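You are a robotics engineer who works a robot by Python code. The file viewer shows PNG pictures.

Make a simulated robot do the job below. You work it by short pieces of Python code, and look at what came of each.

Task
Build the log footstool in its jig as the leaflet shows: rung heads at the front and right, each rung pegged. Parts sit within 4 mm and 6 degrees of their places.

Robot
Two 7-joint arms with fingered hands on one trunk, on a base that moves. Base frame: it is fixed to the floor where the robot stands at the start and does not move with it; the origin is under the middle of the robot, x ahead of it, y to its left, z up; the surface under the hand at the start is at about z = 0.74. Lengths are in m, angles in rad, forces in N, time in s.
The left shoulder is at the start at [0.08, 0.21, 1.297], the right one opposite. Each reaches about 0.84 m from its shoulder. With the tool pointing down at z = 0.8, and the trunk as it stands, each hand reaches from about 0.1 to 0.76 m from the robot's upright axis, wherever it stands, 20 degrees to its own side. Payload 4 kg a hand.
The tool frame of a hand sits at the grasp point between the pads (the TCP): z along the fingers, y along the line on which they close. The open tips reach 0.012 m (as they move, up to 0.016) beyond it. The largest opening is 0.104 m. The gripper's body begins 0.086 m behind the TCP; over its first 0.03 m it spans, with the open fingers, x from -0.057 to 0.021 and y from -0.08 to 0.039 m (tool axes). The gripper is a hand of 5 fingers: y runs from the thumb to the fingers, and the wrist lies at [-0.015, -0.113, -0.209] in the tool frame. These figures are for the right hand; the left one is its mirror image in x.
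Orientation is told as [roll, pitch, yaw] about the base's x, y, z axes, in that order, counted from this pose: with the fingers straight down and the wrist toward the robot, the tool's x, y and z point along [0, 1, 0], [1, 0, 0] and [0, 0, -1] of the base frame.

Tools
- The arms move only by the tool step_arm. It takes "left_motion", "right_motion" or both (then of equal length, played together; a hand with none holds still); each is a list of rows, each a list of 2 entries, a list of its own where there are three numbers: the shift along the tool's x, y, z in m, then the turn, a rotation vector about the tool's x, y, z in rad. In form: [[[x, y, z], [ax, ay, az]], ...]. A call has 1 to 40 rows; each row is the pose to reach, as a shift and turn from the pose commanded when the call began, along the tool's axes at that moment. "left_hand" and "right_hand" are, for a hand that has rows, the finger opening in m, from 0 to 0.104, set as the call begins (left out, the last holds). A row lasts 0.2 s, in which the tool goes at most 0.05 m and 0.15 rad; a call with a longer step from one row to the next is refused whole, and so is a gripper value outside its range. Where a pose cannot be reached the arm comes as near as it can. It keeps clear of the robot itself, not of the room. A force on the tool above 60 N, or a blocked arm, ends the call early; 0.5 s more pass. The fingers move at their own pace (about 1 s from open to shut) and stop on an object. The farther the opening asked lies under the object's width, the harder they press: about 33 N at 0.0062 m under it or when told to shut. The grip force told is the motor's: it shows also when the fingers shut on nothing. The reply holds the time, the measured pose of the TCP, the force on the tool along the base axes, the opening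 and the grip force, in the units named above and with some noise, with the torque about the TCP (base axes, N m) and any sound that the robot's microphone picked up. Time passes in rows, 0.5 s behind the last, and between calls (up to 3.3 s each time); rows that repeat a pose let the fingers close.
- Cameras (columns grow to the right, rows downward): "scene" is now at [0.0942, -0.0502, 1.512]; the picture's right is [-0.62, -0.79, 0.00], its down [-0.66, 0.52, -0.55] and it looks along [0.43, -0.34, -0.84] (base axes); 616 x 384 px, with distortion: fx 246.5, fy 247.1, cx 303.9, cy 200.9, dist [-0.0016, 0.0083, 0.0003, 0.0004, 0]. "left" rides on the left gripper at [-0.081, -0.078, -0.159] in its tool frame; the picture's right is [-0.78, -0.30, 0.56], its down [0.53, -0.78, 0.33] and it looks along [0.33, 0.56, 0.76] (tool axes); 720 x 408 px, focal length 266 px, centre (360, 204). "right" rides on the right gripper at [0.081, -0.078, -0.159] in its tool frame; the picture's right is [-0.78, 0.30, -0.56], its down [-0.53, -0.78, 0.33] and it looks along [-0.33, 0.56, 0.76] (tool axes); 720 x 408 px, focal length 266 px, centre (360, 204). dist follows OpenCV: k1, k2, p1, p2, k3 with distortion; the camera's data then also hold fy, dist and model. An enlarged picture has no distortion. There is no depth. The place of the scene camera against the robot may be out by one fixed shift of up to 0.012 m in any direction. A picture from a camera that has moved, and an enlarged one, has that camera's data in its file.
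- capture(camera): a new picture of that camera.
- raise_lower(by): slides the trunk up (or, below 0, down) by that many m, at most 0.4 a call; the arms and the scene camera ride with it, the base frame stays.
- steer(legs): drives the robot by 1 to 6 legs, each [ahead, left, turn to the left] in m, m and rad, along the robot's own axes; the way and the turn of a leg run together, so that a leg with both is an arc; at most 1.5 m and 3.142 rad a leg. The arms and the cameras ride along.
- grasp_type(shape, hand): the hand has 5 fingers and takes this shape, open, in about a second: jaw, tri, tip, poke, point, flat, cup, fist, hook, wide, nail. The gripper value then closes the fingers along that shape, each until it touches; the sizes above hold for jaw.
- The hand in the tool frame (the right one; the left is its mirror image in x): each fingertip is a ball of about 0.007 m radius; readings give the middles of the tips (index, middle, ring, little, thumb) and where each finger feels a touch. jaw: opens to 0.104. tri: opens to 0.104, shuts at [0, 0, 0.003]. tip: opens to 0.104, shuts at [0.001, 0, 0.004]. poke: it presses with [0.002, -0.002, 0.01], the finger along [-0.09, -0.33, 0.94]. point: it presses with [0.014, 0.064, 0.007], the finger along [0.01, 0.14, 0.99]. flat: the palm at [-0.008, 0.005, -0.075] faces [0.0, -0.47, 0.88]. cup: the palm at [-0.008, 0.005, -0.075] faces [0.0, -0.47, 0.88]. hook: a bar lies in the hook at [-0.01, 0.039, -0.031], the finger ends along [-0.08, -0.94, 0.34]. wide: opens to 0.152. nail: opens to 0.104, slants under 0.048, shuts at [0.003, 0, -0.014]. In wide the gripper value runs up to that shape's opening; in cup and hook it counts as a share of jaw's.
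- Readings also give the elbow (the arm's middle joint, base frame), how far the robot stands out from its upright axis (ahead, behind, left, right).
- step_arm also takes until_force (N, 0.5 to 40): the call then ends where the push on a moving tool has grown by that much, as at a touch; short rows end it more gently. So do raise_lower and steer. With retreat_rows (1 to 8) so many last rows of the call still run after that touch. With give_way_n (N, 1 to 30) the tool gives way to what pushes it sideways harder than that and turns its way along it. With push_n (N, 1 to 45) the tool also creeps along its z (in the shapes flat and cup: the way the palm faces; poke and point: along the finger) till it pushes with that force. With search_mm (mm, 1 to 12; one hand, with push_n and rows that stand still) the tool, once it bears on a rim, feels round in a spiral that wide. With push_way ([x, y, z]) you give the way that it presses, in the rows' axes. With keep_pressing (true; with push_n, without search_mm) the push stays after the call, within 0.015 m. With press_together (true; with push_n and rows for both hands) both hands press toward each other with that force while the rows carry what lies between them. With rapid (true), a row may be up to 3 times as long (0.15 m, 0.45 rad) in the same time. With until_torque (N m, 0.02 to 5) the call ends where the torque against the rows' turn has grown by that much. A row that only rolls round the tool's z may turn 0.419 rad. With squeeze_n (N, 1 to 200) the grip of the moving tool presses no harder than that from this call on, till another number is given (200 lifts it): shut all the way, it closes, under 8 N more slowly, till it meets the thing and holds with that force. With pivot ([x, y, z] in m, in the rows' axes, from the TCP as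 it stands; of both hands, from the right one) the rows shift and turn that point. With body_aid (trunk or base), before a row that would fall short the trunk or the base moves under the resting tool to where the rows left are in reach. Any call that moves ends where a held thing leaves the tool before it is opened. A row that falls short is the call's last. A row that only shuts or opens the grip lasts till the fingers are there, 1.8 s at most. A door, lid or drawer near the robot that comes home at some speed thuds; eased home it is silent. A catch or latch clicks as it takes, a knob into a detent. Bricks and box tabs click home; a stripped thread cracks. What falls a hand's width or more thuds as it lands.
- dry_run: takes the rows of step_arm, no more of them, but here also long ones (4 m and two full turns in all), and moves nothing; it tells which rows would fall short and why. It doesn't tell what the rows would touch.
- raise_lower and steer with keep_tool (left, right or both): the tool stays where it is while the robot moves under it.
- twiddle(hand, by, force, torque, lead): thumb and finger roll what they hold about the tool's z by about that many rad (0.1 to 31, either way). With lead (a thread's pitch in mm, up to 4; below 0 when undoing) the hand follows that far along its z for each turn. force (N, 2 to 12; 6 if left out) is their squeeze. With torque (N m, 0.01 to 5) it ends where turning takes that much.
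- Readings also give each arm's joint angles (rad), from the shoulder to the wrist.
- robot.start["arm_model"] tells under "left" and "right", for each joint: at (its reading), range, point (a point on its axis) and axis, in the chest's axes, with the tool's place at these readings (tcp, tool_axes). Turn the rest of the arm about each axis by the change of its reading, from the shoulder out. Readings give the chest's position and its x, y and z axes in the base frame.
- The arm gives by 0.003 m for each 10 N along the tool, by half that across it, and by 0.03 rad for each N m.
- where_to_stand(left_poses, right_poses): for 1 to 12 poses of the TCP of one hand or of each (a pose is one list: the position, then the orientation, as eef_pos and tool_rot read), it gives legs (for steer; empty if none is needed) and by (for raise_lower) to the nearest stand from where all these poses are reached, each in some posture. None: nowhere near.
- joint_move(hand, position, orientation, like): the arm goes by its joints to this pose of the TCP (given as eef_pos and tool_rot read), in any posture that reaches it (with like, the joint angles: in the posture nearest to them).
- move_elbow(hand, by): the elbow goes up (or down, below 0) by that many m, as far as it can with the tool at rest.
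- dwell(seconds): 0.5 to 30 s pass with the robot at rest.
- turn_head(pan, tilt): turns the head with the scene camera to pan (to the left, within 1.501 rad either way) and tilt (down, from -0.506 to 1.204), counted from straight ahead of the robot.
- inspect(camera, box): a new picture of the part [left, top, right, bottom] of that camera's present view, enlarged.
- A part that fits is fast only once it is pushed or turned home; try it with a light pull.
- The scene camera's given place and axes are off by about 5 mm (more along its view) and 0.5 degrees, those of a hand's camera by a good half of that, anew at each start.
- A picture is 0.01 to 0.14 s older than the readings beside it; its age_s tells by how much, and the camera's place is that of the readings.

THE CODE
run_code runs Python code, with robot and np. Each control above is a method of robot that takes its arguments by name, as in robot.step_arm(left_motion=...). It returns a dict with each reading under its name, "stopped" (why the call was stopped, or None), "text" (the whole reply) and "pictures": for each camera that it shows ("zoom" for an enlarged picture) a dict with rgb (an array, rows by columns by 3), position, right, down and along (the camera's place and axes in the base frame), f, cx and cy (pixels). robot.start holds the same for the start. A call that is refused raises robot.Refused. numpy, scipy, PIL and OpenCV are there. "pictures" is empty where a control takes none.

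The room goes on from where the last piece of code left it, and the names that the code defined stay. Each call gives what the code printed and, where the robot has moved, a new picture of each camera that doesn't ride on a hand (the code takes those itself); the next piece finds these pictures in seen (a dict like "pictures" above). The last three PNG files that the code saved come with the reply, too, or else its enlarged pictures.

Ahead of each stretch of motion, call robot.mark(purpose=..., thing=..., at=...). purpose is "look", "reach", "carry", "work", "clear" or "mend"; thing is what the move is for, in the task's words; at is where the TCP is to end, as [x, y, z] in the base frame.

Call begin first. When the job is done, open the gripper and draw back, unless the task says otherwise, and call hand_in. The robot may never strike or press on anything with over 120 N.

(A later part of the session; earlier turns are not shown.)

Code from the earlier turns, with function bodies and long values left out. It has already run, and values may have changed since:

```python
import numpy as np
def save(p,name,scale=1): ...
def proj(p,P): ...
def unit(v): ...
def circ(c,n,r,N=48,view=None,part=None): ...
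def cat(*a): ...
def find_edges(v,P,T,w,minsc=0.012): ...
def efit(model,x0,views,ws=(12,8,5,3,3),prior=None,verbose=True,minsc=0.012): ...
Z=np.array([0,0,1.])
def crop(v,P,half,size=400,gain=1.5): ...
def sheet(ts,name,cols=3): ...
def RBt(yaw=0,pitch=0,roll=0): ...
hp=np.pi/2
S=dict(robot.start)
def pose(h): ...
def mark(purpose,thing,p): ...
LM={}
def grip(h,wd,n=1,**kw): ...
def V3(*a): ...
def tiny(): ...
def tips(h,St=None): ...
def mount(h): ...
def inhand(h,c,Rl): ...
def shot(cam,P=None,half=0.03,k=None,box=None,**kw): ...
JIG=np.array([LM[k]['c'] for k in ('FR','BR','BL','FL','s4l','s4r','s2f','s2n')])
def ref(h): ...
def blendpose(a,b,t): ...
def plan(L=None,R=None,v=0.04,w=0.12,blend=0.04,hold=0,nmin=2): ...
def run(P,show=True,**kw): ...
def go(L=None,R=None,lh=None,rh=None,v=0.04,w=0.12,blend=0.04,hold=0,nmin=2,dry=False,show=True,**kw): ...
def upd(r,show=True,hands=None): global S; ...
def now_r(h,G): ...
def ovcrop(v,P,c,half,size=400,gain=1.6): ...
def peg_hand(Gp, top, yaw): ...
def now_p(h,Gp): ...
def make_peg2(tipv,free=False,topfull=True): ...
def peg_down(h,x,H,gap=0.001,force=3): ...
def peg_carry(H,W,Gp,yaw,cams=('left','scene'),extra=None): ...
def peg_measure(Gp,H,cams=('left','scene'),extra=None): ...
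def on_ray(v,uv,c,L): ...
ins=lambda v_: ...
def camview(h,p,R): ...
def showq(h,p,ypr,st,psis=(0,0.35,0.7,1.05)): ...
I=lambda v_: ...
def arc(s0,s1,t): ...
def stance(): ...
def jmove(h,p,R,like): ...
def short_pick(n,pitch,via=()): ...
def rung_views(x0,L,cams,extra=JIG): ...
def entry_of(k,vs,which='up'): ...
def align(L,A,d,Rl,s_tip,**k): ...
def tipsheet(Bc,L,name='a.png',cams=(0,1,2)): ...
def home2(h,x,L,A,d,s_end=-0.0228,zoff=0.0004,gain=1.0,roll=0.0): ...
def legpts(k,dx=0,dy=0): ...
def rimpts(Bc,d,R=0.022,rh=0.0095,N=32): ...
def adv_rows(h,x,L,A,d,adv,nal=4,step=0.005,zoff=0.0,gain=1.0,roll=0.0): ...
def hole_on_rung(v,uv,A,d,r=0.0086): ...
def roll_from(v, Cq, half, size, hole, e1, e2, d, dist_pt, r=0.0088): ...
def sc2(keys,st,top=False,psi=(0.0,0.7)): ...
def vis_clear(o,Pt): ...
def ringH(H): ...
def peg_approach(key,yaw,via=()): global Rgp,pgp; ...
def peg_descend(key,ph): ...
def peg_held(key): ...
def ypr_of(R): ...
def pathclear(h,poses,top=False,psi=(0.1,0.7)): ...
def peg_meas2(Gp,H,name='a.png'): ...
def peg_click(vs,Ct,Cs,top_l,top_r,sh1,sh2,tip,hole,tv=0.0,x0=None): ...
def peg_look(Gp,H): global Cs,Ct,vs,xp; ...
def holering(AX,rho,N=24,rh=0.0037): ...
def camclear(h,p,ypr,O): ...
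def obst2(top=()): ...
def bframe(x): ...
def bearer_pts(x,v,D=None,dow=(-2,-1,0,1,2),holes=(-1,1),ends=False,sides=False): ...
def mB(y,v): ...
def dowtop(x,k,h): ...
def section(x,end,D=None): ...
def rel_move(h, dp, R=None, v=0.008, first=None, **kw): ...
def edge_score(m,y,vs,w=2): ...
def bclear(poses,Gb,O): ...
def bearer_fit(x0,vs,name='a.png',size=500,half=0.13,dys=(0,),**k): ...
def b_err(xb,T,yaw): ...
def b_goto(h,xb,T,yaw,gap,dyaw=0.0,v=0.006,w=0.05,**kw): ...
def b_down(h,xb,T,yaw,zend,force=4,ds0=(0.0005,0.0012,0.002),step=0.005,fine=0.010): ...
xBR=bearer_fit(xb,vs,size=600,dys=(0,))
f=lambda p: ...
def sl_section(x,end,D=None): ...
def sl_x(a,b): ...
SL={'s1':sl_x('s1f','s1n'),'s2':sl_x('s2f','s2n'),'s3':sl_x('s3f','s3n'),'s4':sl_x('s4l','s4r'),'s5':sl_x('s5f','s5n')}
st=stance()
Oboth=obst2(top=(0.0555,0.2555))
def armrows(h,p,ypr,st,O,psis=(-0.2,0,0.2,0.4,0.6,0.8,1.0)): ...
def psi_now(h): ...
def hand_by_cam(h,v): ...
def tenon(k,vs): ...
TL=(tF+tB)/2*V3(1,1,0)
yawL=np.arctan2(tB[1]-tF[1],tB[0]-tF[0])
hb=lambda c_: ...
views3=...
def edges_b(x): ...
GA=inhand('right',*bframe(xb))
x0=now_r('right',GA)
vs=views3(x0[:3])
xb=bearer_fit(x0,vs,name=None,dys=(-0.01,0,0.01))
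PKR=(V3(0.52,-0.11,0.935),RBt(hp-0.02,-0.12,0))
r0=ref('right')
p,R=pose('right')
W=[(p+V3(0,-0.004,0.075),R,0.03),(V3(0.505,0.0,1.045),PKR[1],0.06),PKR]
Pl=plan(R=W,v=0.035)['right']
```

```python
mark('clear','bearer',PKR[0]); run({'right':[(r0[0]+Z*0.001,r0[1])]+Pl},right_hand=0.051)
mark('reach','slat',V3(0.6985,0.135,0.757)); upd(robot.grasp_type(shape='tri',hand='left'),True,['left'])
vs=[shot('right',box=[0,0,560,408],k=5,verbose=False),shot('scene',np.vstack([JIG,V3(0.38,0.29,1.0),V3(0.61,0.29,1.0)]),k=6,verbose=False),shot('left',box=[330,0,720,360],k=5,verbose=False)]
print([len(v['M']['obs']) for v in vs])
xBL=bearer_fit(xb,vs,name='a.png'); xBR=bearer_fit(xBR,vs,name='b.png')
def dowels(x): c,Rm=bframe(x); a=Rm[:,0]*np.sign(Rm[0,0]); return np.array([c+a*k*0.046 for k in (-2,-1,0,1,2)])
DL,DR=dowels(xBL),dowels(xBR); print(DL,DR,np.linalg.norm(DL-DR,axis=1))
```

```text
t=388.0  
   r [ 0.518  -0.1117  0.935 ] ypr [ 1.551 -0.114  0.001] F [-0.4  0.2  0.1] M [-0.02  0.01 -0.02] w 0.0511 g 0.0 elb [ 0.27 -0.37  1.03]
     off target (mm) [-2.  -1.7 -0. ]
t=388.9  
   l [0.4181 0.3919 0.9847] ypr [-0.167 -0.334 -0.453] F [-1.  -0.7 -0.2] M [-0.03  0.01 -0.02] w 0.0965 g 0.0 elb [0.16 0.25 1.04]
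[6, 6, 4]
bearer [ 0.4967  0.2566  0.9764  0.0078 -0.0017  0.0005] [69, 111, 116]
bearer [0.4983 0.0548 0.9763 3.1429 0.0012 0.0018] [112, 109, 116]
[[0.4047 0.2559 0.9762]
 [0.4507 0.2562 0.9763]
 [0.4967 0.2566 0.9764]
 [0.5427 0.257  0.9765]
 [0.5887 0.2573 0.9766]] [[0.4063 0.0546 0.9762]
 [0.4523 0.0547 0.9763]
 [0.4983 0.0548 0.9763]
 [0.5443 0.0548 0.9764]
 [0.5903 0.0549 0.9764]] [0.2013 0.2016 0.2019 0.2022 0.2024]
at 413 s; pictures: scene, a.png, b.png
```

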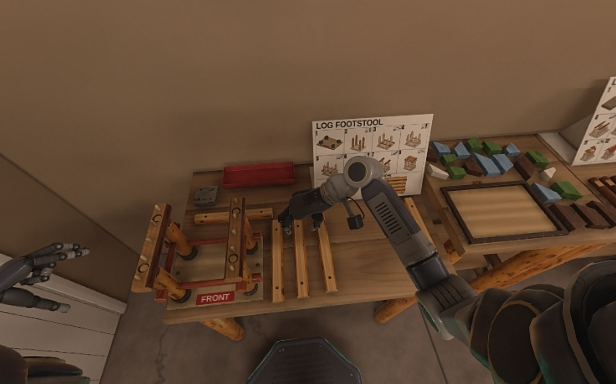

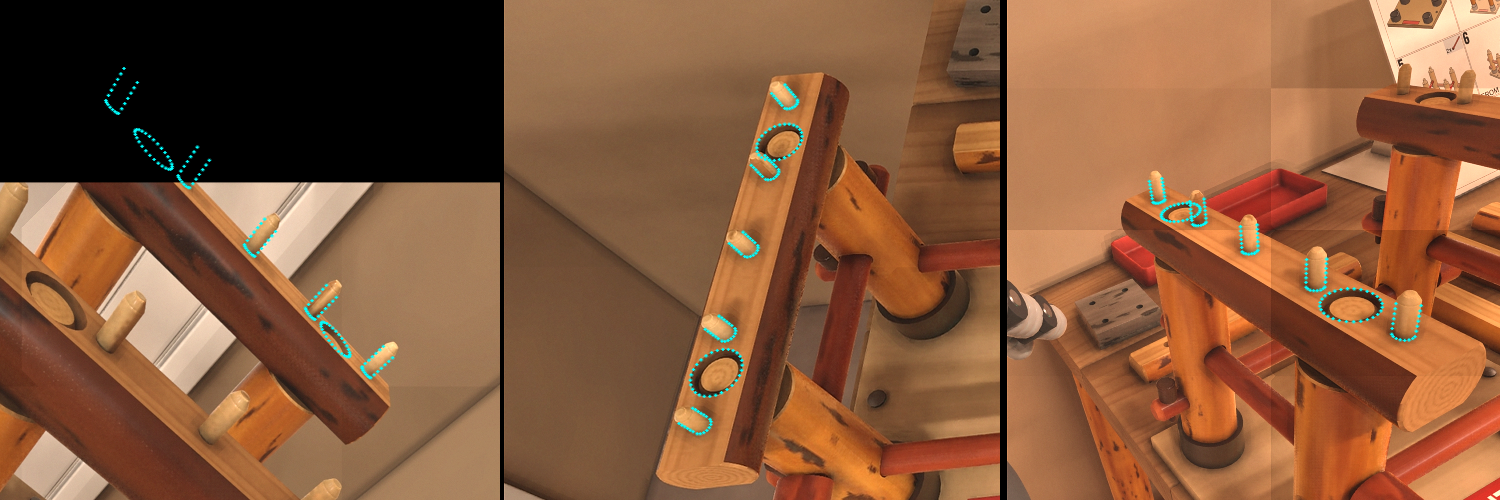

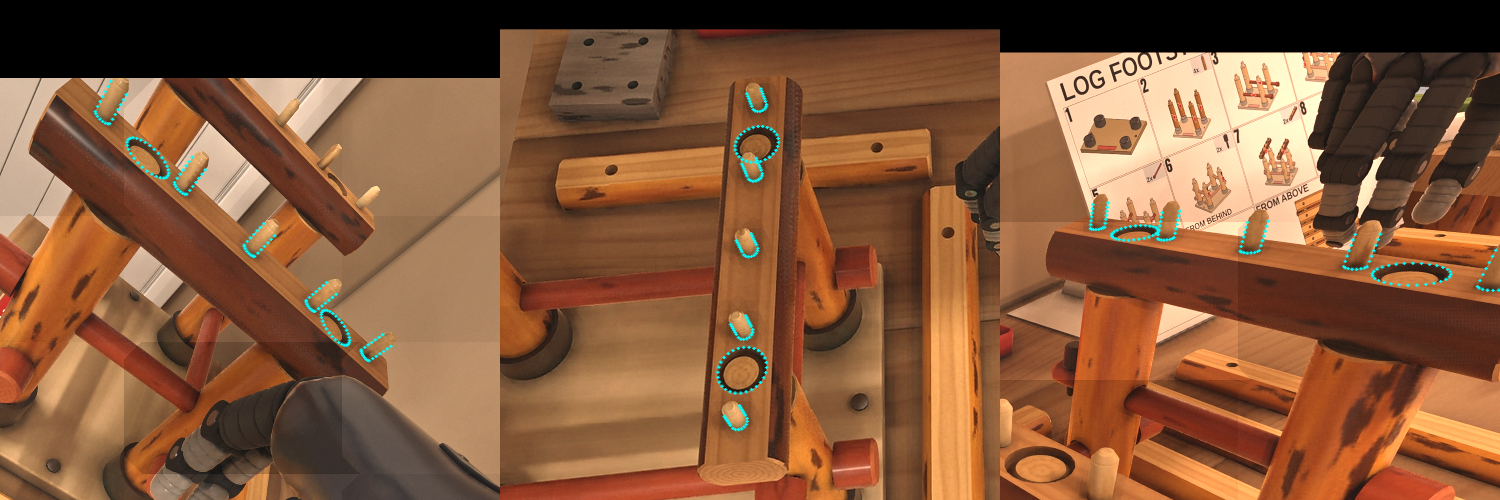

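```python
def slat_grasp(xs,yaw,pitch,roll=0.0,along=0.0,low=0.0092):
    # TCP for a three-finger grip on the half log; 'low' is the height of the lower tip's middle over the slat's underside
    c,Rm=bframe(xs); R=RBt(yaw,pitch,roll); y=unit(R[:,1]*V3(1,1,0)); be=pitch+0.034; r=0.0277
    tl=np.arcsin((low-0.004)/r); tf,tt=(tl,tl+2*be) if be>0 else (tl-2*be,tl)
    cc=c-Z*0.016+Rm[:,0]*along; F=cc+r*(np.cos(tf)*y+np.sin(tf)*Z); T=cc+r*(-np.cos(tt)*y+np.sin(tt)*Z)
    print('  contact angles',np.round(np.degrees([tf,tt]),1)); return (F+T)/2-R@V3(0,-0.0005,0.0035),R
pg4,R4=slat_grasp(SL['s4'],0.02,0.225,-0.05,along=0.015); print(pg4)
WL=[(V3(0.50,0.36,1.06),RBt(-0.12,-0.15,-0.35),0.05),(V3(0.70,0.18,1.04),RBt(0.0,0.15,-0.1),0.06),(pg4+V3(0.022,0,0.15),R4,0.04),(pg4+V3(0.004,0,0.035),R4)]
Pl=plan(L=WL,v=0.035)['left']
for p_,R_ in Pl[::2]+[(pg4,R4)]: print(np.round(p_,3),armrows('left',p_,ypr_of(R_),st,Oboth,psis=(-0.2,0.1,0.4,0.7)))
go(L=WL+[(pg4,R4)],dry=True); print(psi_now('left')); tiny()
```

```text
contact angles [10.8 40.5]
[0.7028 0.133  0.7602]
[0.424 0.389 0.989] q4 1.34 0.117 0.158 0.209 0.238 hand [0.204, 0.251, 0.144, 0.206]
[0.461 0.375 1.024] q4 1.48 0.102 0.144 0.199 0.231 hand [0.202, 0.248, 0.147, 0.202]
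[0.513 0.346 1.055] q4 1.58 0.083 0.119 0.177 0.213 hand [0.211, 0.254, 0.142, 0.2]
[0.565 0.302 1.054] q4 1.62 0.070 0.091 0.140 0.178 hand [0.203, 0.246, 0.114, 0.176]
[0.615 0.256 1.048] q4 1.56 0.072 0.069 0.106 0.145 hand [0.204, 0.245, 0.095, 0.159]
[0.665 0.211 1.043] q4 1.42 0.084 0.066 0.081 0.118 hand [0.218, 0.249, 0.11, 0.156]
[0.704 0.17  1.007] q4 1.22 0.072 0.078 0.071 0.097 hand [0.179, 0.221, 0.124, 0.147]
[0.718 0.146 0.946] q4 1.04 0.064 0.085 0.068 0.081 hand [0.128, 0.166, 0.112, 0.12]
[0.72  0.133 0.879] q4 0.88 0.056 0.078 0.064 0.067 hand [0.083, 0.113, 0.091, 0.092]
[0.71  0.133 0.818] q4 0.75 0.046 0.064 0.054 0.050 hand [0.04, 0.066, 0.065, 0.064]
[0.707 0.133 0.795] q4 0.69 0.043 0.055 0.049 0.043 hand [0.025, 0.049, 0.061, 0.057]
[0.703 0.133 0.76 ] q4 0.55 0.037 0.040 0.037 0.034 hand [0.016, 0.033, 0.065, 0.046]
dry 20 rows: every row is in reach
left 
0.17453292519943275
at 415 s; pictures: scene, t.png
```

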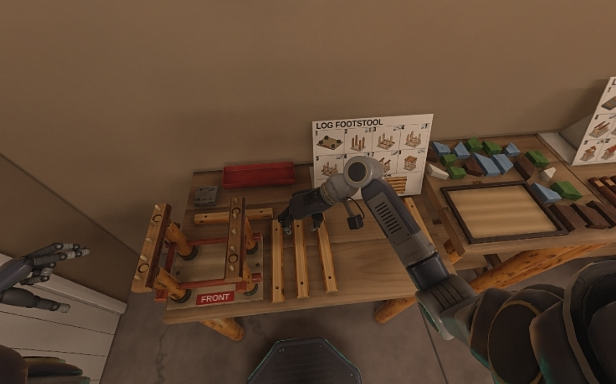

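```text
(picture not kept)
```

```python
mark('reach','slat',pg4); go(L=WL,lh=0.048,v=0.035); print(S['left_joint angles'],psi_now('left'))
vl=shot('left',box=[150,0,720,408],k=4,verbose=False); ph,Rh=hand_by_cam('left',vl); print(list(vl['M']['obs']),ph,ypr_of(Rh)); print(np.array(S['left_fingertips']))
def slat_pts(x,v,ends=True,edges=True):
    c,Rm=bframe(x); a,s,n=Rm.T; parts=[circ(c+a*k*0.1,n,0.0047,20) for k in (-1,1)]
    if edges:
        t=np.r_[np.linspace(-0.132,-0.04,12),np.linspace(0.04,0.132,12)][:,None]
        for k in (-1,1): parts.append((c+t*a+k*0.0128*s,np.tile(a,(len(t),1))))
    return cat(*parts)
save(robot.capture(camera='right')['pictures']['right'],'right.png',1)
sheet([ovcrop(vl,slat_pts(SL['s4'],vl)[0],SL['s4'][:3],0.15,700,1.8)],'a.png')
```

```text
t=419.8  
   l [0.7079 0.1317 0.7958] ypr [ 0.018  0.226 -0.051] F [ 1.   0.5 -0.9] M [0.02 0.02 0.02] w 0.0474 g 0.0 elb [0.35 0.21 1.08]
     off target (mm) [ 1.1 -1.3  0.6]
[0.367, 0.782, -0.86, 0.702, 0.541, -0.897, 0.218] 0.6981317007977319
['s4r'] [0.7084 0.1327 0.796 ] [ 0.0184  0.2255 -0.0502]
[[-0.0097  0.0312  0.004 ]
 [ 0.0084  0.0317  0.0046]
 [ 0.0258 -0.0085 -0.0544]
 [ 0.0356 -0.009  -0.0616]
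 [-0.0005 -0.032   0.0031]]
at 420 s; pictures: scene, right.png, a.png
```

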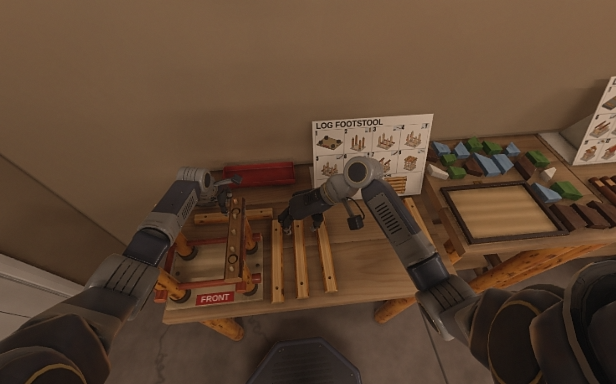

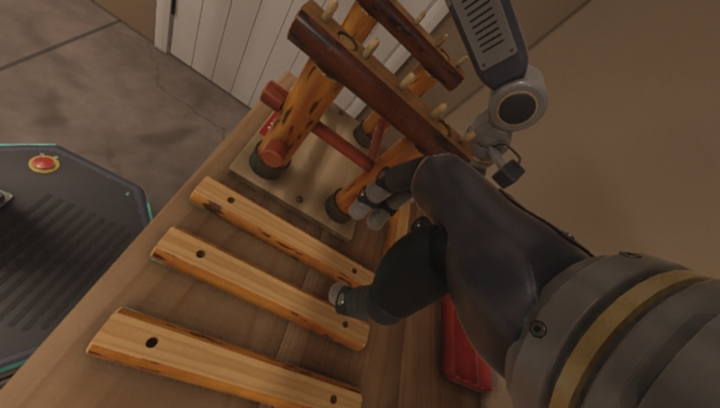

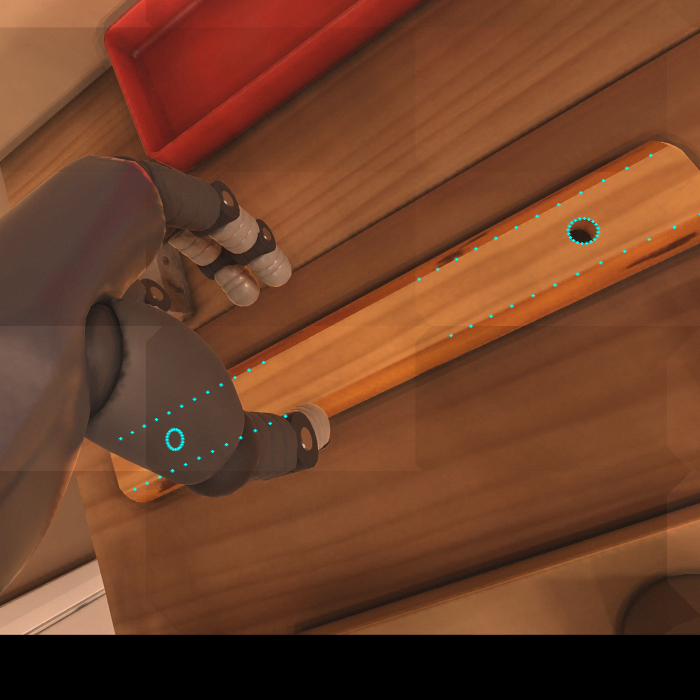

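```python
def slat_angles(h,xs,off=np.zeros(3)):
    c,Rm=bframe(xs); cc=c-Rm[:,2]*0.016; T=(tips(h)+off)[[0,1,4]]-cc; y_=T@Rm[:,1]; z_=T@Rm[:,2]
    print('  tips: angle',np.round(np.degrees(np.arctan2(z_,abs(y_))),1),'gap mm',np.round((np.hypot(y_,z_)-0.0277)*1000,1),'height over underside',np.round((z_+0.004)*1000,1),'along',np.round(T@Rm[:,0]*1000,1))
dp=pg4-ph; rel_move('left',dp,R=R4,first=dp+Z*0.016,v=0.008,until_force=2.5)
vl=shot('left',box=[150,0,720,408],k=4,verbose=False); ph,Rh=hand_by_cam('left',vl); slat_angles('left',SL['s4'],ph-pose('left')[0])
sheet([ovcrop(vl,slat_pts(SL['s4'],vl)[0],pose('left')[0],0.06,600,1.8)],'a.png')
```

```text
t=421.9  {'left_touch': [None, [0.0129, 0.0299, 0.0118], None, None, None]}
   l [0.7012 0.1344 0.7598] ypr [ 0.02   0.226 -0.051] F [0.1 1.2 0.1] M [ 0.04 -0.02  0.02] w 0.0474 g 0.1 elb [0.35 0.2  1.08]
     off target (mm) [-0.4  1.7  0.1]
  tips: angle [ 7.1  4.3 32.6] gap mm [5.1 4.8 6.8] height over underside [ 8.   6.4 22.6] along [ 8.7 26.8 16.8]
at 422 s; pictures: scene, a.png
```

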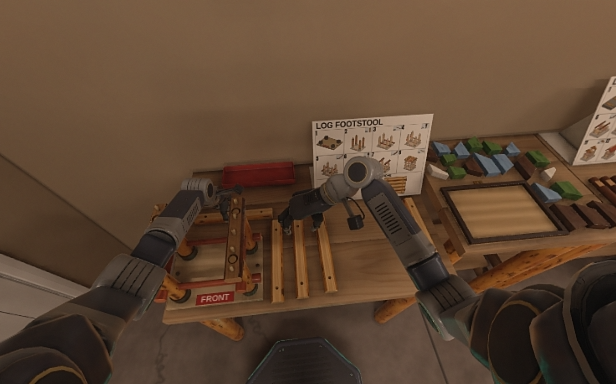

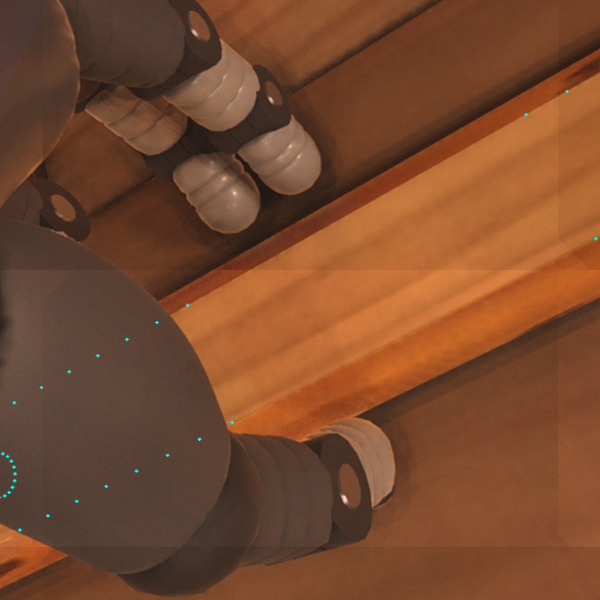

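```python
grip('left',0.0,squeeze_n=12); slat_angles('left',SL['s4'])
for k in ('s4r','s4l'): LM[k]['gone']=True
GS=inhand('left',*bframe(SL['s4']))
r0=ref('left'); mark('carry','slat',V3(0.593,0.172,0.995))
run({'left':[(r0[0]+Z*s+V3(s*0.15,0,0),r0[1]) for s in (0.002,0.007,0.015,0.025)]})
def slat_fit(x0,vs,name='a.png',size=600,half=0.15,dys=(0,),dps=(0,)):
    m=lambda y,v: slat_pts(y,v); best=None
    for dy in dys:
      for dp_ in dps:
        x1=x0.copy(); x1[3]+=dy; x1[4]+=dp_
        y=efit(m,x1,vs,ws=(16,10,6,4,3,3),prior=[.002,.002,.002,.02,.02,.05],verbose=False); ns=[]
        for v in vs:
            P_,T_=m(y,v); e_,n_,ok=find_edges(v,P_,T_,3); ns.append(int((ok&(np.abs(((proj(v,P_)-e_)*n_).sum(1))<0.8)).sum()))
        if best is None or sum(ns)>sum(best[1]): best=(y,ns)
    y=best[0]; print('slat',y,best[1],'moved in hand',np.round(y-x0,4))
    if name: sheet([ovcrop(v,np.vstack([m(y,v)[0],sl_section(y,1)[::3],sl_section(y,-1)[::3]]),y[:3],half,size,1.8) for v in vs],name)
    return y
x0=now_r('left',GS); vs=[shot('left',box=[150,0,720,408],k=4,verbose=False),shot('scene',np.vstack([JIG,x0[:3]+V3(0,0.15,0),x0[:3]-V3(0,0.15,0)]),k=6,verbose=False)]
xs=slat_fit(x0,vs,size=700,dys=(-0.02,0,0.02),dps=(-0.03,0,0.03)); slat_angles('left',xs)
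```

```text
t=423.4  {'left_mean force': [0.13, 0.14, 0.44], 'left_touch': [[-0.0082, 0.0156, 0.0069], [0.0092, 0.0165, 0.0069], None, None, [-0.0005, -0.0193, 0.0061]]}
   l [0.7019 0.1358 0.7602] ypr [ 0.018  0.224 -0.051] F [0.5 0.3 2.2] M [0.   0.   0.02] w 0.0288 g 4.3 elb [0.35 0.2  1.08]
  tips: angle [16.2 15.8 39.6] gap mm [-4.4 -4.8 -1.3] height over underside [10.5 10.2 20.8] along [10.4 25.7 17.4]
t=424.8 STOPPED: stopped in row 4 (left hand): the held thing left the tool; the commanded pose is now the measured one {'stopped in row 4 (left hand)': 'the held thing left the tool; the commanded pose is now the measured one'}
   l [0.704  0.1341 0.7737] ypr [ 0.018  0.226 -0.051] F [ 0.1 -0.1 -0.3] M [ 0.01 -0.01 -0.01] w 0.0109 g 0.0 elb [0.35 0.21 1.08]
     off target (mm) [ -1.2   0.6 -11.1]
slat [ 0.7009  0.1151  0.7691  1.568   0.0095 -0.1422] [25, 40] moved in hand [ 0.0003 -0.001  -0.0057 -0.0041  0.0095 -0.1442]
  tips: angle [45.2 45.8 65.4] gap mm [ -9.1 -10.   -4. ] height over underside [17.2 16.7 25.6] along [ 9.9 27.8 18.5]
at 425 s; pictures: scene, a.png
```

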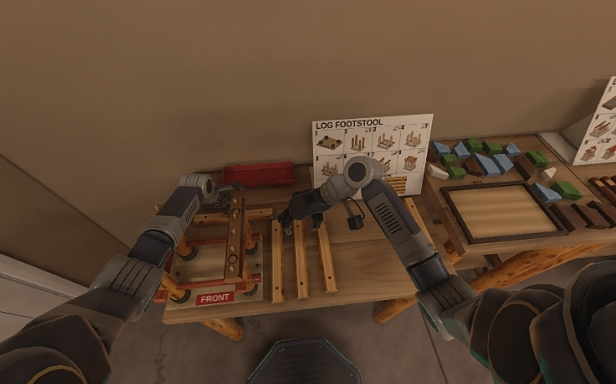

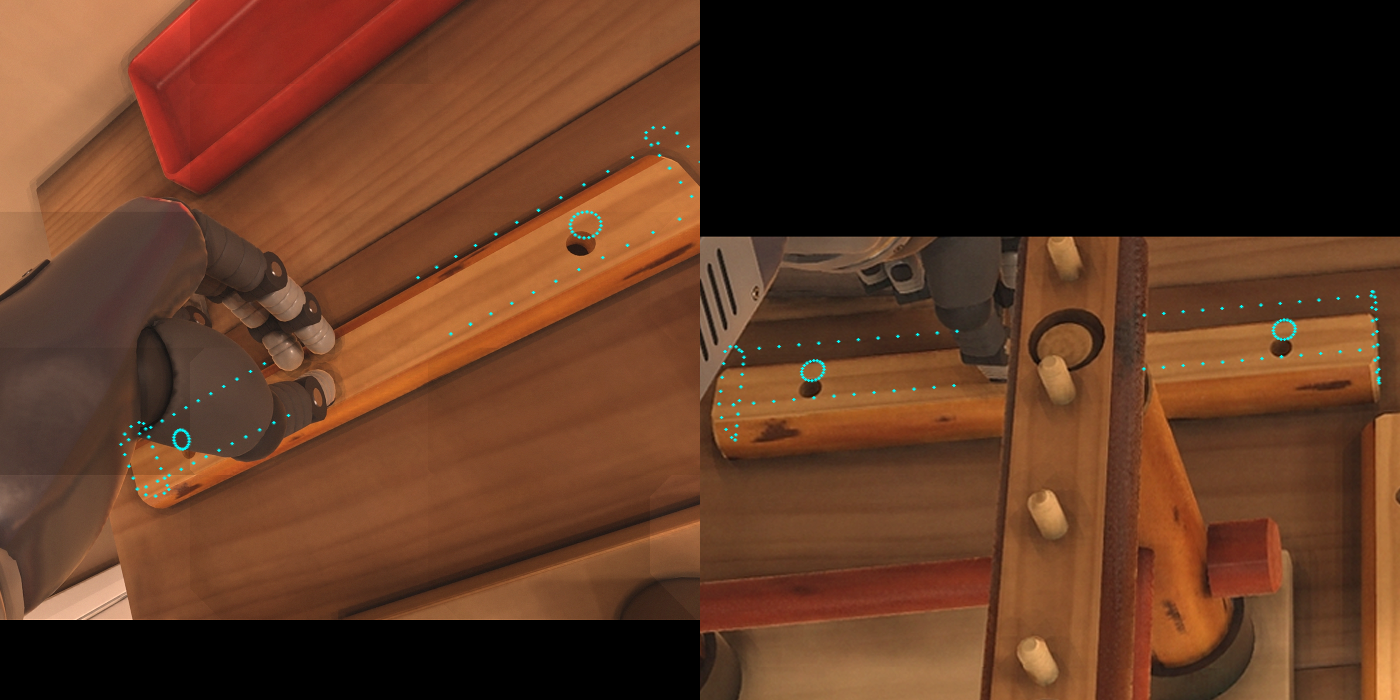

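```python
x1=SL['s4'].copy(); x1[0]-=0.002
SL['s4']=slat_fit(x1,vs,name=None,dys=(-0.02,0,0.02))
p,R=pose('left'); camp=p+R@V3(-0.081,-0.078,-0.159)
vr=shot('right',np.vstack([camp,JIG]),half=0.06,k=6,verbose=False); vsn=shot('scene',np.vstack([camp,JIG]),half=0.06,k=6,verbose=False)
t_,Rc=mount('left'); Rc=R@Rc
def boxpts(c,Rc,a,b,f0,f1):
    out=[]; t=np.linspace(0,1,7)[:,None]
    C=[c+Rc@V3(i*a,j*b,k) for i in (-1,1) for j in (-1,1) for k in (f0,f1)]
    for i in range(8):
        for j in range(i):
            if bin(i^j).count('1')==1: out.append(C[i]+(C[j]-C[i])*t)
    return np.vstack(out)
Bx=boxpts(camp,Rc,0.016,0.016,-0.028,0.0)
sheet([ovcrop(v,Bx,camp,0.09,650,2.0) for v in (vr,vsn)],'a.png')
```

```text
slat [ 0.6967  0.1181  0.7617  1.5732  0.0018 -0.0322] [48, 69] moved in hand [ 0.0002  0.0004  0.0004  0.001   0.0018 -0.0322]
at 425 s; pictures: a.png
```

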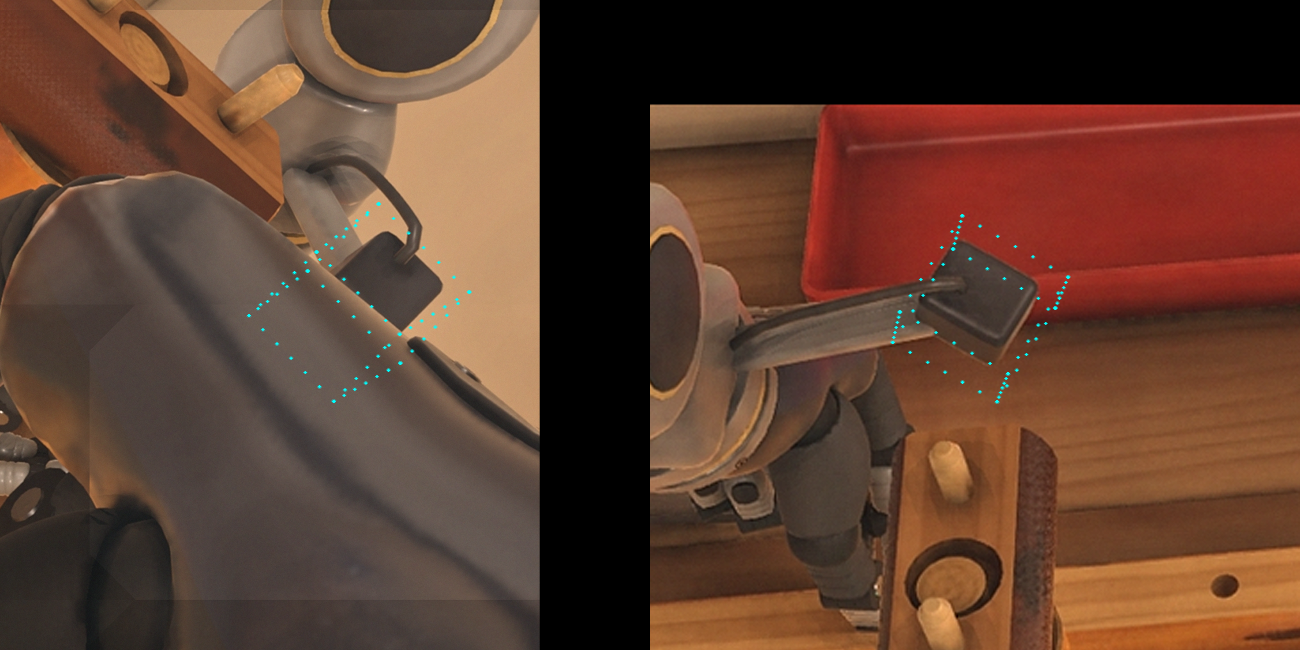

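```python
def stool_dist(Pw):
    ds=[]
    for v_ in (0.0548,0.2566):
        du=np.maximum(0,np.abs(Pw[:,0]-0.498)-0.112); dv=np.maximum(0,np.abs(Pw[:,1]-v_)-0.021); dz=np.maximum(0,np.abs(Pw[:,2]-0.961)-0.015); ds.append(np.sqrt(du**2+dv**2+dz**2))
        du=np.maximum(0,np.abs(Pw[:,0]-0.498)-0.096); dv=np.maximum(0,np.abs(Pw[:,1]-v_)-0.004); dz=np.maximum(0,np.abs(Pw[:,2]-0.985)-0.01); ds.append(np.sqrt(du**2+dv**2+dz**2))
        r=np.maximum(0,np.hypot(Pw[:,0]-0.5637,Pw[:,1]-v_)-0.022); ds.append(np.hypot(r,np.maximum(0,Pw[:,2]-0.945)))
        du=np.maximum(0,np.abs(Pw[:,0]-0.595)-0.014); dv=np.maximum(0,np.abs(Pw[:,1]-v_)-0.009); dz=np.maximum(0,np.abs(Pw[:,2]-0.874)-0.022); ds.append(np.sqrt(du**2+dv**2+dz**2))
    return np.min(ds)
def camdist(h,p,R):
    t_,Rc=mount(h); cp=p+R@t_; B=boxpts(cp,R@Rc,0.0125,0.0125,-0.027,0.0); s=np.linspace(0,1,12)[:,None]
    a=cp+R@Rc@V3(0,0,-0.014); b=p+R@V3(0,-0.085,-0.17); return round(float(stool_dist(B)),4),round(float(stool_dist(a+(b-a)*s))-0.009,4)
import io,contextlib
for pt_ in (0.02,0.06,0.1):
    for yw in (0.0,0.1,0.18):
        for al,rl in ((0.02,-0.03),(0.03,0.0),(0.02,-0.12)):
            with contextlib.redirect_stdout(io.StringIO()): pg_,R_=slat_grasp(SL['s4'],yw,pt_,rl,along=al,low=0.008)
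            print(pt_,yw,al,rl,'cam',camdist('left',pg_,R_),camdist('left',pg_+Z*0.03,R_),armrows('left',pg_,ypr_of(R_),st,Oboth,psis=(0.4,0.7,0.9)).split(' hand')[0],'wrist',camclear('left',pg_,ypr_of(R_),Oboth)[3])
tiny()
```

```text
0.02 0.0 0.02 -0.03 cam (0.0021, 0.0093) (0.0, -0.0038) q4 0.77 0.024 0.014 0.010 wrist 0.029
0.02 0.0 0.03 0.0 cam (0.0037, 0.0117) (0.0, -0.0039) q4 0.77 0.021 0.012 0.008 wrist 0.025
0.02 0.0 0.02 -0.12 cam (0.0032, 0.0032) (0.0, -0.0037) q4 0.75 0.009 0.003 0.000 wrist 0.01
0.02 0.1 0.02 -0.03 cam (0.0046, 0.0125) (0.0, 0.0025) q4 0.79 0.026 0.018 0.014 wrist 0.026
0.02 0.1 0.03 0.0 cam (0.0067, 0.0143) (0.0, 0.0032) q4 0.78 0.028 0.017 0.013 wrist 0.03
0.02 0.1 0.02 -0.12 cam (0.0014, 0.0074) (0.0, 0.0024) q4 0.78 0.017 0.009 0.005 wrist 0.021
0.02 0.18 0.02 -0.03 cam (0.0077, 0.0151) (0.002, 0.0066) q4 0.79 0.017 0.017 0.017 wrist 0.017
0.02 0.18 0.03 0.0 cam (0.0098, 0.0172) (0.0028, 0.008) q4 0.79 0.021 0.021 0.017 wrist 0.021
0.02 0.18 0.02 -0.12 cam (0.0027, 0.0111) (0.0, 0.0065) q4 0.79 0.023 0.013 0.008 wrist 0.03
0.06 0.0 0.02 -0.03 cam (0.0003, 0.0094) (0.0, 0.0037) q4 0.74 0.026 0.018 0.014 wrist 0.03
0.06 0.0 0.03 0.0 cam (0.0024, 0.0112) (0.0, 0.0035) q4 0.74 0.023 0.016 0.012 wrist 0.026
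0.06 0.0 0.02 -0.12 cam (0.0011, 0.0057) (0.0, 0.0041) q4 0.72 0.010 0.006 0.004 wrist 0.011
0.06 0.1 0.02 -0.03 cam (0.0068, 0.0145) (0.0013, 0.0099) q4 0.76 0.028 0.021 0.018 wrist 0.028
0.06 0.1 0.03 0.0 cam (0.0082, 0.0161) (0.0016, 0.0105) q4 0.75 0.030 0.020 0.017 wrist 0.032
0.06 0.1 0.02 -0.12 cam (0.003, 0.0116) (0.0001, 0.0101) q4 0.75 0.018 0.012 0.008 wrist 0.021
0.06 0.18 0.02 -0.03 cam (0.0131, 0.0179) (0.0093, 0.0139) q4 0.76 0.020 0.020 0.020 wrist 0.02
0.06 0.18 0.03 0.0 cam (0.0146, 0.02) (0.01, 0.0154) q4 0.76 0.024 0.023 0.020 wrist 0.024
0.06 0.18 0.02 -0.12 cam (0.0085, 0.0156) (0.0068, 0.014) q4 0.76 0.024 0.015 0.011 wrist 0.029
0.1 0.0 0.02 -0.03 cam (0.0046, 0.0134) (0.0, 0.0113) q4 0.71 0.028 0.021 0.018 wrist 0.032
0.1 0.0 0.03 0.0 cam (0.0058, 0.0144) (0.0, 0.0111) q4 0.71 0.025 0.020 0.016 wrist 0.028
0.1 0.0 0.02 -0.12 cam (0.0013, 0.0122) (0.0004, 0.012) q4 0.68 0.011 0.008 0.007 wrist 0.013
0.1 0.1 0.02 -0.03 cam (0.0118, 0.0194) (0.0089, 0.0175) q4 0.72 0.030 0.025 0.022 wrist 0.03
0.1 0.1 0.03 0.0 cam (0.0132, 0.0206) (0.0091, 0.0181) q4 0.72 0.032 0.024 0.020 wrist 0.034
0.1 0.1 0.02 -0.12 cam (0.0081, 0.0182) (0.008, 0.018) q4 0.71 0.019 0.014 0.011 wrist 0.021
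0.1 0.18 0.02 -0.03 cam (0.0188, 0.0232) (0.0168, 0.0215) q4 0.73 0.023 0.023 0.023 wrist 0.023
0.1 0.18 0.03 0.0 cam (0.0203, 0.0251) (0.0175, 0.0229) q4 0.72 0.027 0.027 0.024 wrist 0.027
0.1 0.18 0.02 -0.12 cam (0.0147, 0.0222) (0.0147, 0.0219) q4 0.73 0.025 0.018 0.014 wrist 0.028
at 425 s; pictures: t.png
```

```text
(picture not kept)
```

```python
vsn=shot('scene',box=[180,140,320,240],k=6,verbose=False); 
im=np.clip(vsn['rgb']*1.8,0,255).astype(np.uint8).copy()
G_=[]
for u_ in (0.76,0.78,0.80):
    for v_ in np.arange(0.0,0.22,0.01): G_.append((u_,v_,0.7412))
sheet([ovcrop(vsn,np.array(G_),V3(0.77,0.12,0.75),0.12,600,1.8)],'b.png')
pg4,R4=slat_grasp(SL['s4']*np.array([1,1,1,1,0,0]),0.05,0.04,-0.04,along=0.016,low=0.0082); pg4[0]+=0.016; pg4[2]-=0.0004; print(pg4,camdist('left',pg4,R4),camdist('left',pg4+Z*0.028,R4),armrows('left',pg4,ypr_of(R4),st,Oboth,psis=(0.4,0.7,0.9)))
p,R=pose('left'); print([camdist('left',*blendpose((p,R),(pg4+V3(0.004,0,0.028),R4),t)) for t in (0.25,0.5,0.75)])
```

```text
contact angles [ 8.7 17.2]
[0.7137 0.1343 0.755 ] (0.0147, 0.023) (0.0087, 0.019) q4 0.66 0.032 0.026 0.022 hand [0.0, 0.008, 0.058, 0.032]
[(0.0259, 0.0366), (0.0213, 0.0319), (0.0169, 0.0273)]
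at 425 s; pictures: b.png
```

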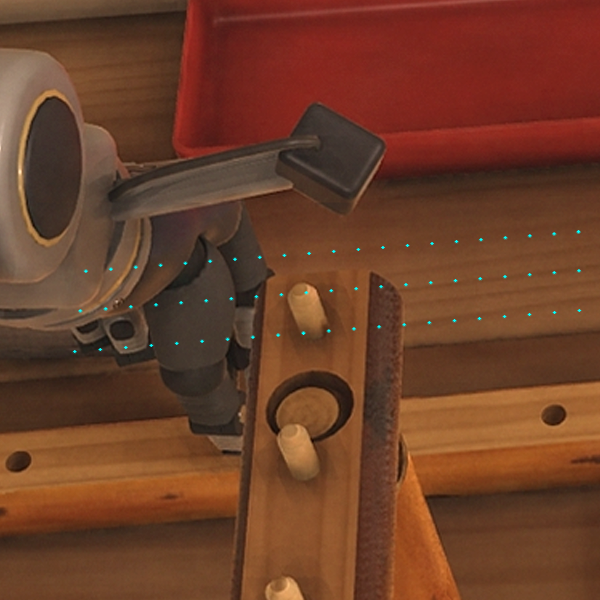

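```python
pg4,R4=slat_grasp(SL['s4']*np.array([1,1,1,1,0,0]),0.04,0.03,-0.03,along=0.015,low=0.0086); pg4[0]+=0.021; print(pg4,camdist('left',pg4,R4),camdist('left',pg4+Z*0.022,R4))
mark('mend','slat',pg4)
go(L=[(pg4+V3(0.002,0,0.024),R4)],lh=0.094,v=0.008,w=0.05,nmin=5); print(np.array(S['left_fingertips'])[[0,1,4]]); slat_angles('left',SL['s4'])
T=tips('left')[[0,1,4]]; dz=min(T[0,2]-0.0075,T[1,2]-0.0075,T[2,2]-0.0088)-0.7412-0.0006; dp=pg4-pose('left')[0]; dp[2]=-dz; print(dp)
if T[2,0]+dp[0]<SL['s4'][0]-0.0285:
    rel_move('left',dp,R=R4,first=dp+Z*0.012,v=0.007,until_force=2.5); slat_angles('left',SL['s4'])
vl=shot('left',box=[150,0,720,408],k=4,verbose=False); sheet([crop(vl,pose('left')[0],0.09,600,1.8)],'a.png')
```

```text
contact angles [ 9.6 16.9]
[0.7187 0.1333 0.7555] (0.0174, 0.0258) (0.011, 0.0216)
t=427.4  
   l [0.7206 0.1332 0.7807] ypr [ 0.043  0.028 -0.032] F [-0.2 -0.1 -0.1] M [-0.03  0.    0.01] w 0.0949 g 0.1 elb [0.32 0.21 1.06]
     off target (mm) [-0.1 -0.1  1.2]
[[-0.0082  0.0535  0.0039]
 [ 0.0074  0.0538  0.0042]
 [-0.0006 -0.0558  0.0024]]
  tips: angle [19.3 18.9 48.4] gap mm [55.  54.4 19.3] height over underside [31.4 30.6 39.2] along [ 8.9 24.4 12.1]
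[-0.0019  0.0001 -0.0255]
t=429.1  
   l [0.7179 0.1331 0.755 ] ypr [ 0.043  0.028 -0.032] F [ 0.2 -0.1  0. ] M [-0.01 -0.    0.04] w 0.0949 g 0.2 elb [0.33 0.21 1.06]
     off target (mm) [-0.8 -0.2  0.3]
  tips: angle [ 1.3  0.8 15.4] gap mm [46.8 46.4  8.3] height over underside [ 5.8  5.  13.6] along [ 8.8 24.4 12. ]
at 429 s; pictures: scene, a.png
```

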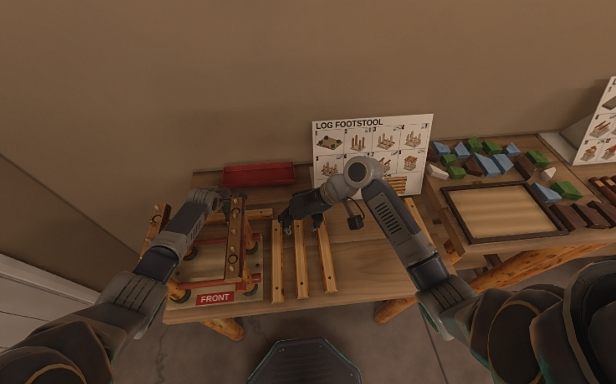

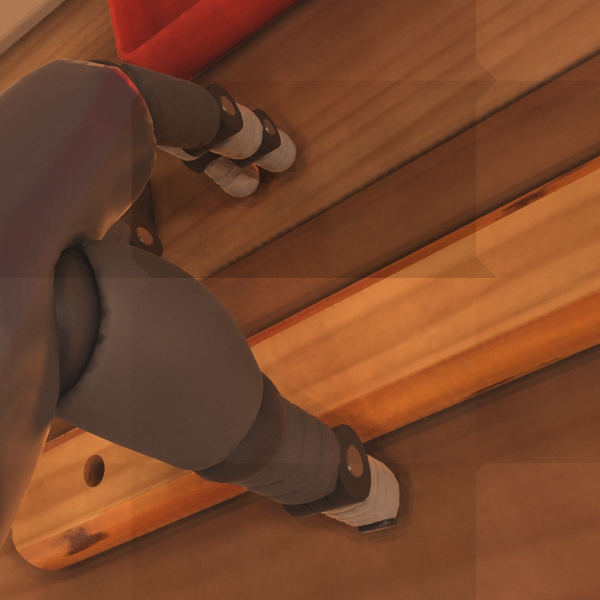

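```python
SL['s4'][4:]=0; SL['s4'][2]=0.7613
grip('left',0.0,squeeze_n=7); print(np.array(S['left_fingertips'])[[0,1,4]])
x0=SL['s4'].copy(); x0[0]=pose('left')[0][0]-0.001; x0[3]=hp+0.04
vs=[shot('left',box=[150,0,720,408],k=4,verbose=False),shot('scene',np.vstack([JIG,x0[:3]+V3(0,0.15,0),x0[:3]-V3(0,0.15,0)]),k=6,verbose=False)]
xs=slat_fit(x0,vs,size=700,dys=(-0.06,-0.04,-0.02,0,0.02)); slat_angles('left',xs*np.array([1,1,1,1,0,0]))
```

```text
t=433.0  {'left_mean force': [-0.16, 0.0, 0.17], 'left_touch': [[-0.0077, -0.0017, 0.0067], [0.0091, -0.0015, 0.0051], None, None, [0.0001, -0.0393, 0.0061]]}
   l [0.7178 0.1333 0.7545] ypr [ 0.043  0.028 -0.032] F [0.4 0.  0.7] M [-0.02  0.03 -0.03] w 0.0418 g 7.1 elb [0.33 0.21 1.06]
[[-0.0085  0.0033  0.0028]
 [ 0.0095  0.0039  0.0032]
 [-0.0005 -0.0455  0.0035]]
slat [0.7122 0.1229 0.7749 1.486  0.1421 0.1077] [18, 35] moved in hand [-0.0046  0.0048  0.0136 -0.1248  0.1421  0.1077]
  tips: angle [-37.7 -47.6  -9.2] gap mm [-16.3 -16.9  13.3] height over underside [-3.  -4.  -2.6] along [ 2.7 20.6  4.4]
at 433 s; pictures: scene, a.png
```

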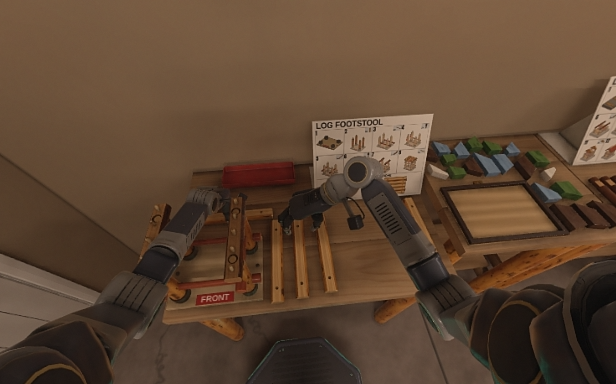

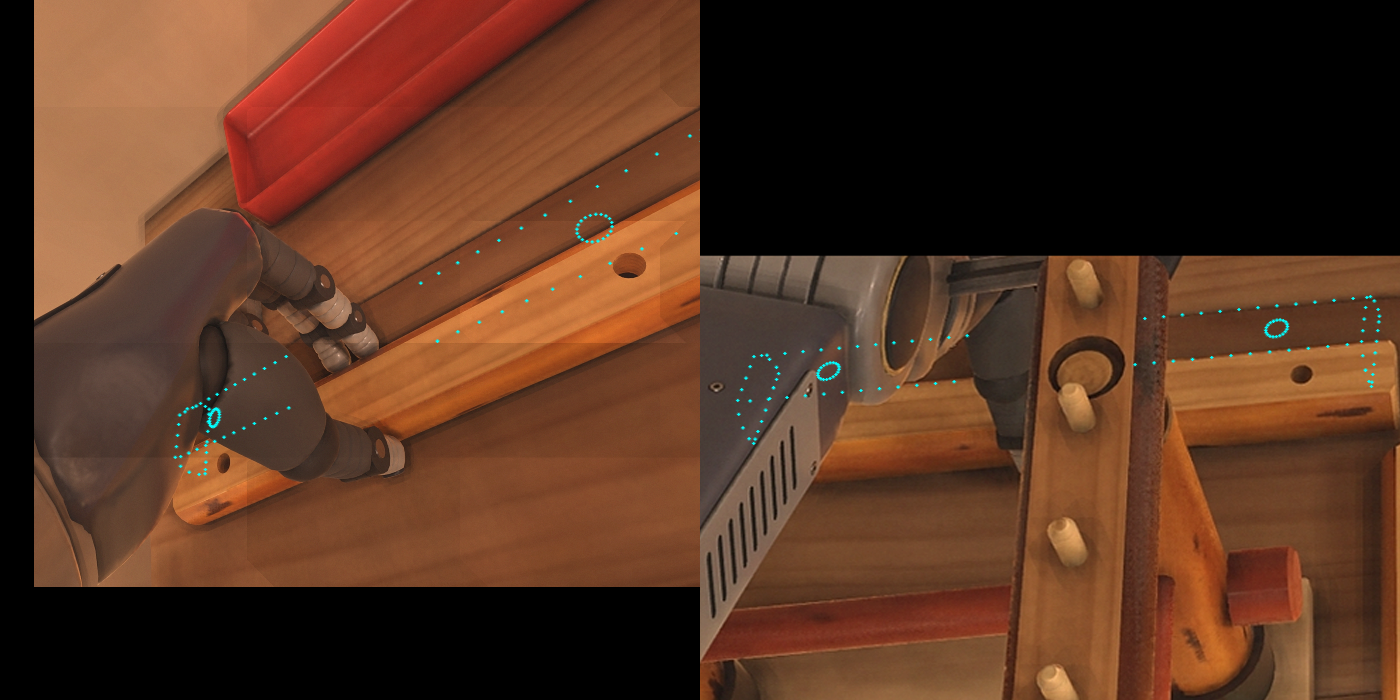

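```python
x0=SL['s4'].copy(); xs=slat_fit(x0,vs,name=None,dys=(0,0.02,0.04)); xs[4:]=0; slat_angles('left',xs)
GS=inhand('left',*bframe(xs)); r0=ref('left'); mark('carry','slat',V3(0.61,0.172,0.99))
r=run({'left':[r0]+[(r0[0]+Z*s+V3(s*0.3,0,0),r0[1]) for s in (0.001,0.004,0.008,0.012)]},left_hand=0.0,squeeze_n=11); print(np.array(S['left_fingertips'])[[0,1,4]])
x0=now_r('left',GS); vs=[shot('left',box=[150,0,720,408],k=4,verbose=False),shot('scene',np.vstack([JIG,x0[:3]+V3(0,0.15,0),x0[:3]-V3(0,0.15,0)]),k=6,verbose=False)]
xs=slat_fit(x0,vs,size=700,dys=(-0.02,0,0.02,0.04),dps=(-0.04,0,0.04)); slat_angles('left',xs)
```

```text
slat [0.6962 0.1174 0.7621 1.5781 0.0056 0.0002] [57, 52] moved in hand [-0.0005 -0.0007  0.0008  0.0049  0.0056  0.0002]
  tips: angle [12.8 10.7 14.6] gap mm [-1.7 -2.  -3.2] height over underside [ 9.8  8.8 10.2] along [ 7.3 25.3 13.5]
t=434.5  {'left_touch': [None, [0.0137, -0.0031, 0.0083], None, None, [0.0003, -0.0312, 0.0086]]}
   l [0.7224 0.1327 0.7674] ypr [ 0.043  0.028 -0.032] F [-1.1  0.4  2.7] M [ 0.04  0.08 -0.01] w 0.0144 g 5.2 elb [0.33 0.21 1.06]
     off target (mm) [ 0.5 -0.5  0.6]
[[-0.0073 -0.0047  0.0009]
 [ 0.0096 -0.002   0.0011]
 [-0.0002 -0.0338  0.0036]]
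slat [ 0.702   0.115   0.7632  1.6297 -0.0827 -0.0596] [14, 50] moved in hand [ 0.0013 -0.0018 -0.0119  0.0516 -0.0827 -0.0596]
  tips: angle [47.1 38.6 53.7] gap mm [-3.2 -2.7 -6.6] height over underside [21.9 19.6 21. ] along [ 9.5 26.2 16.8]
at 434 s; pictures: scene, a.png
```

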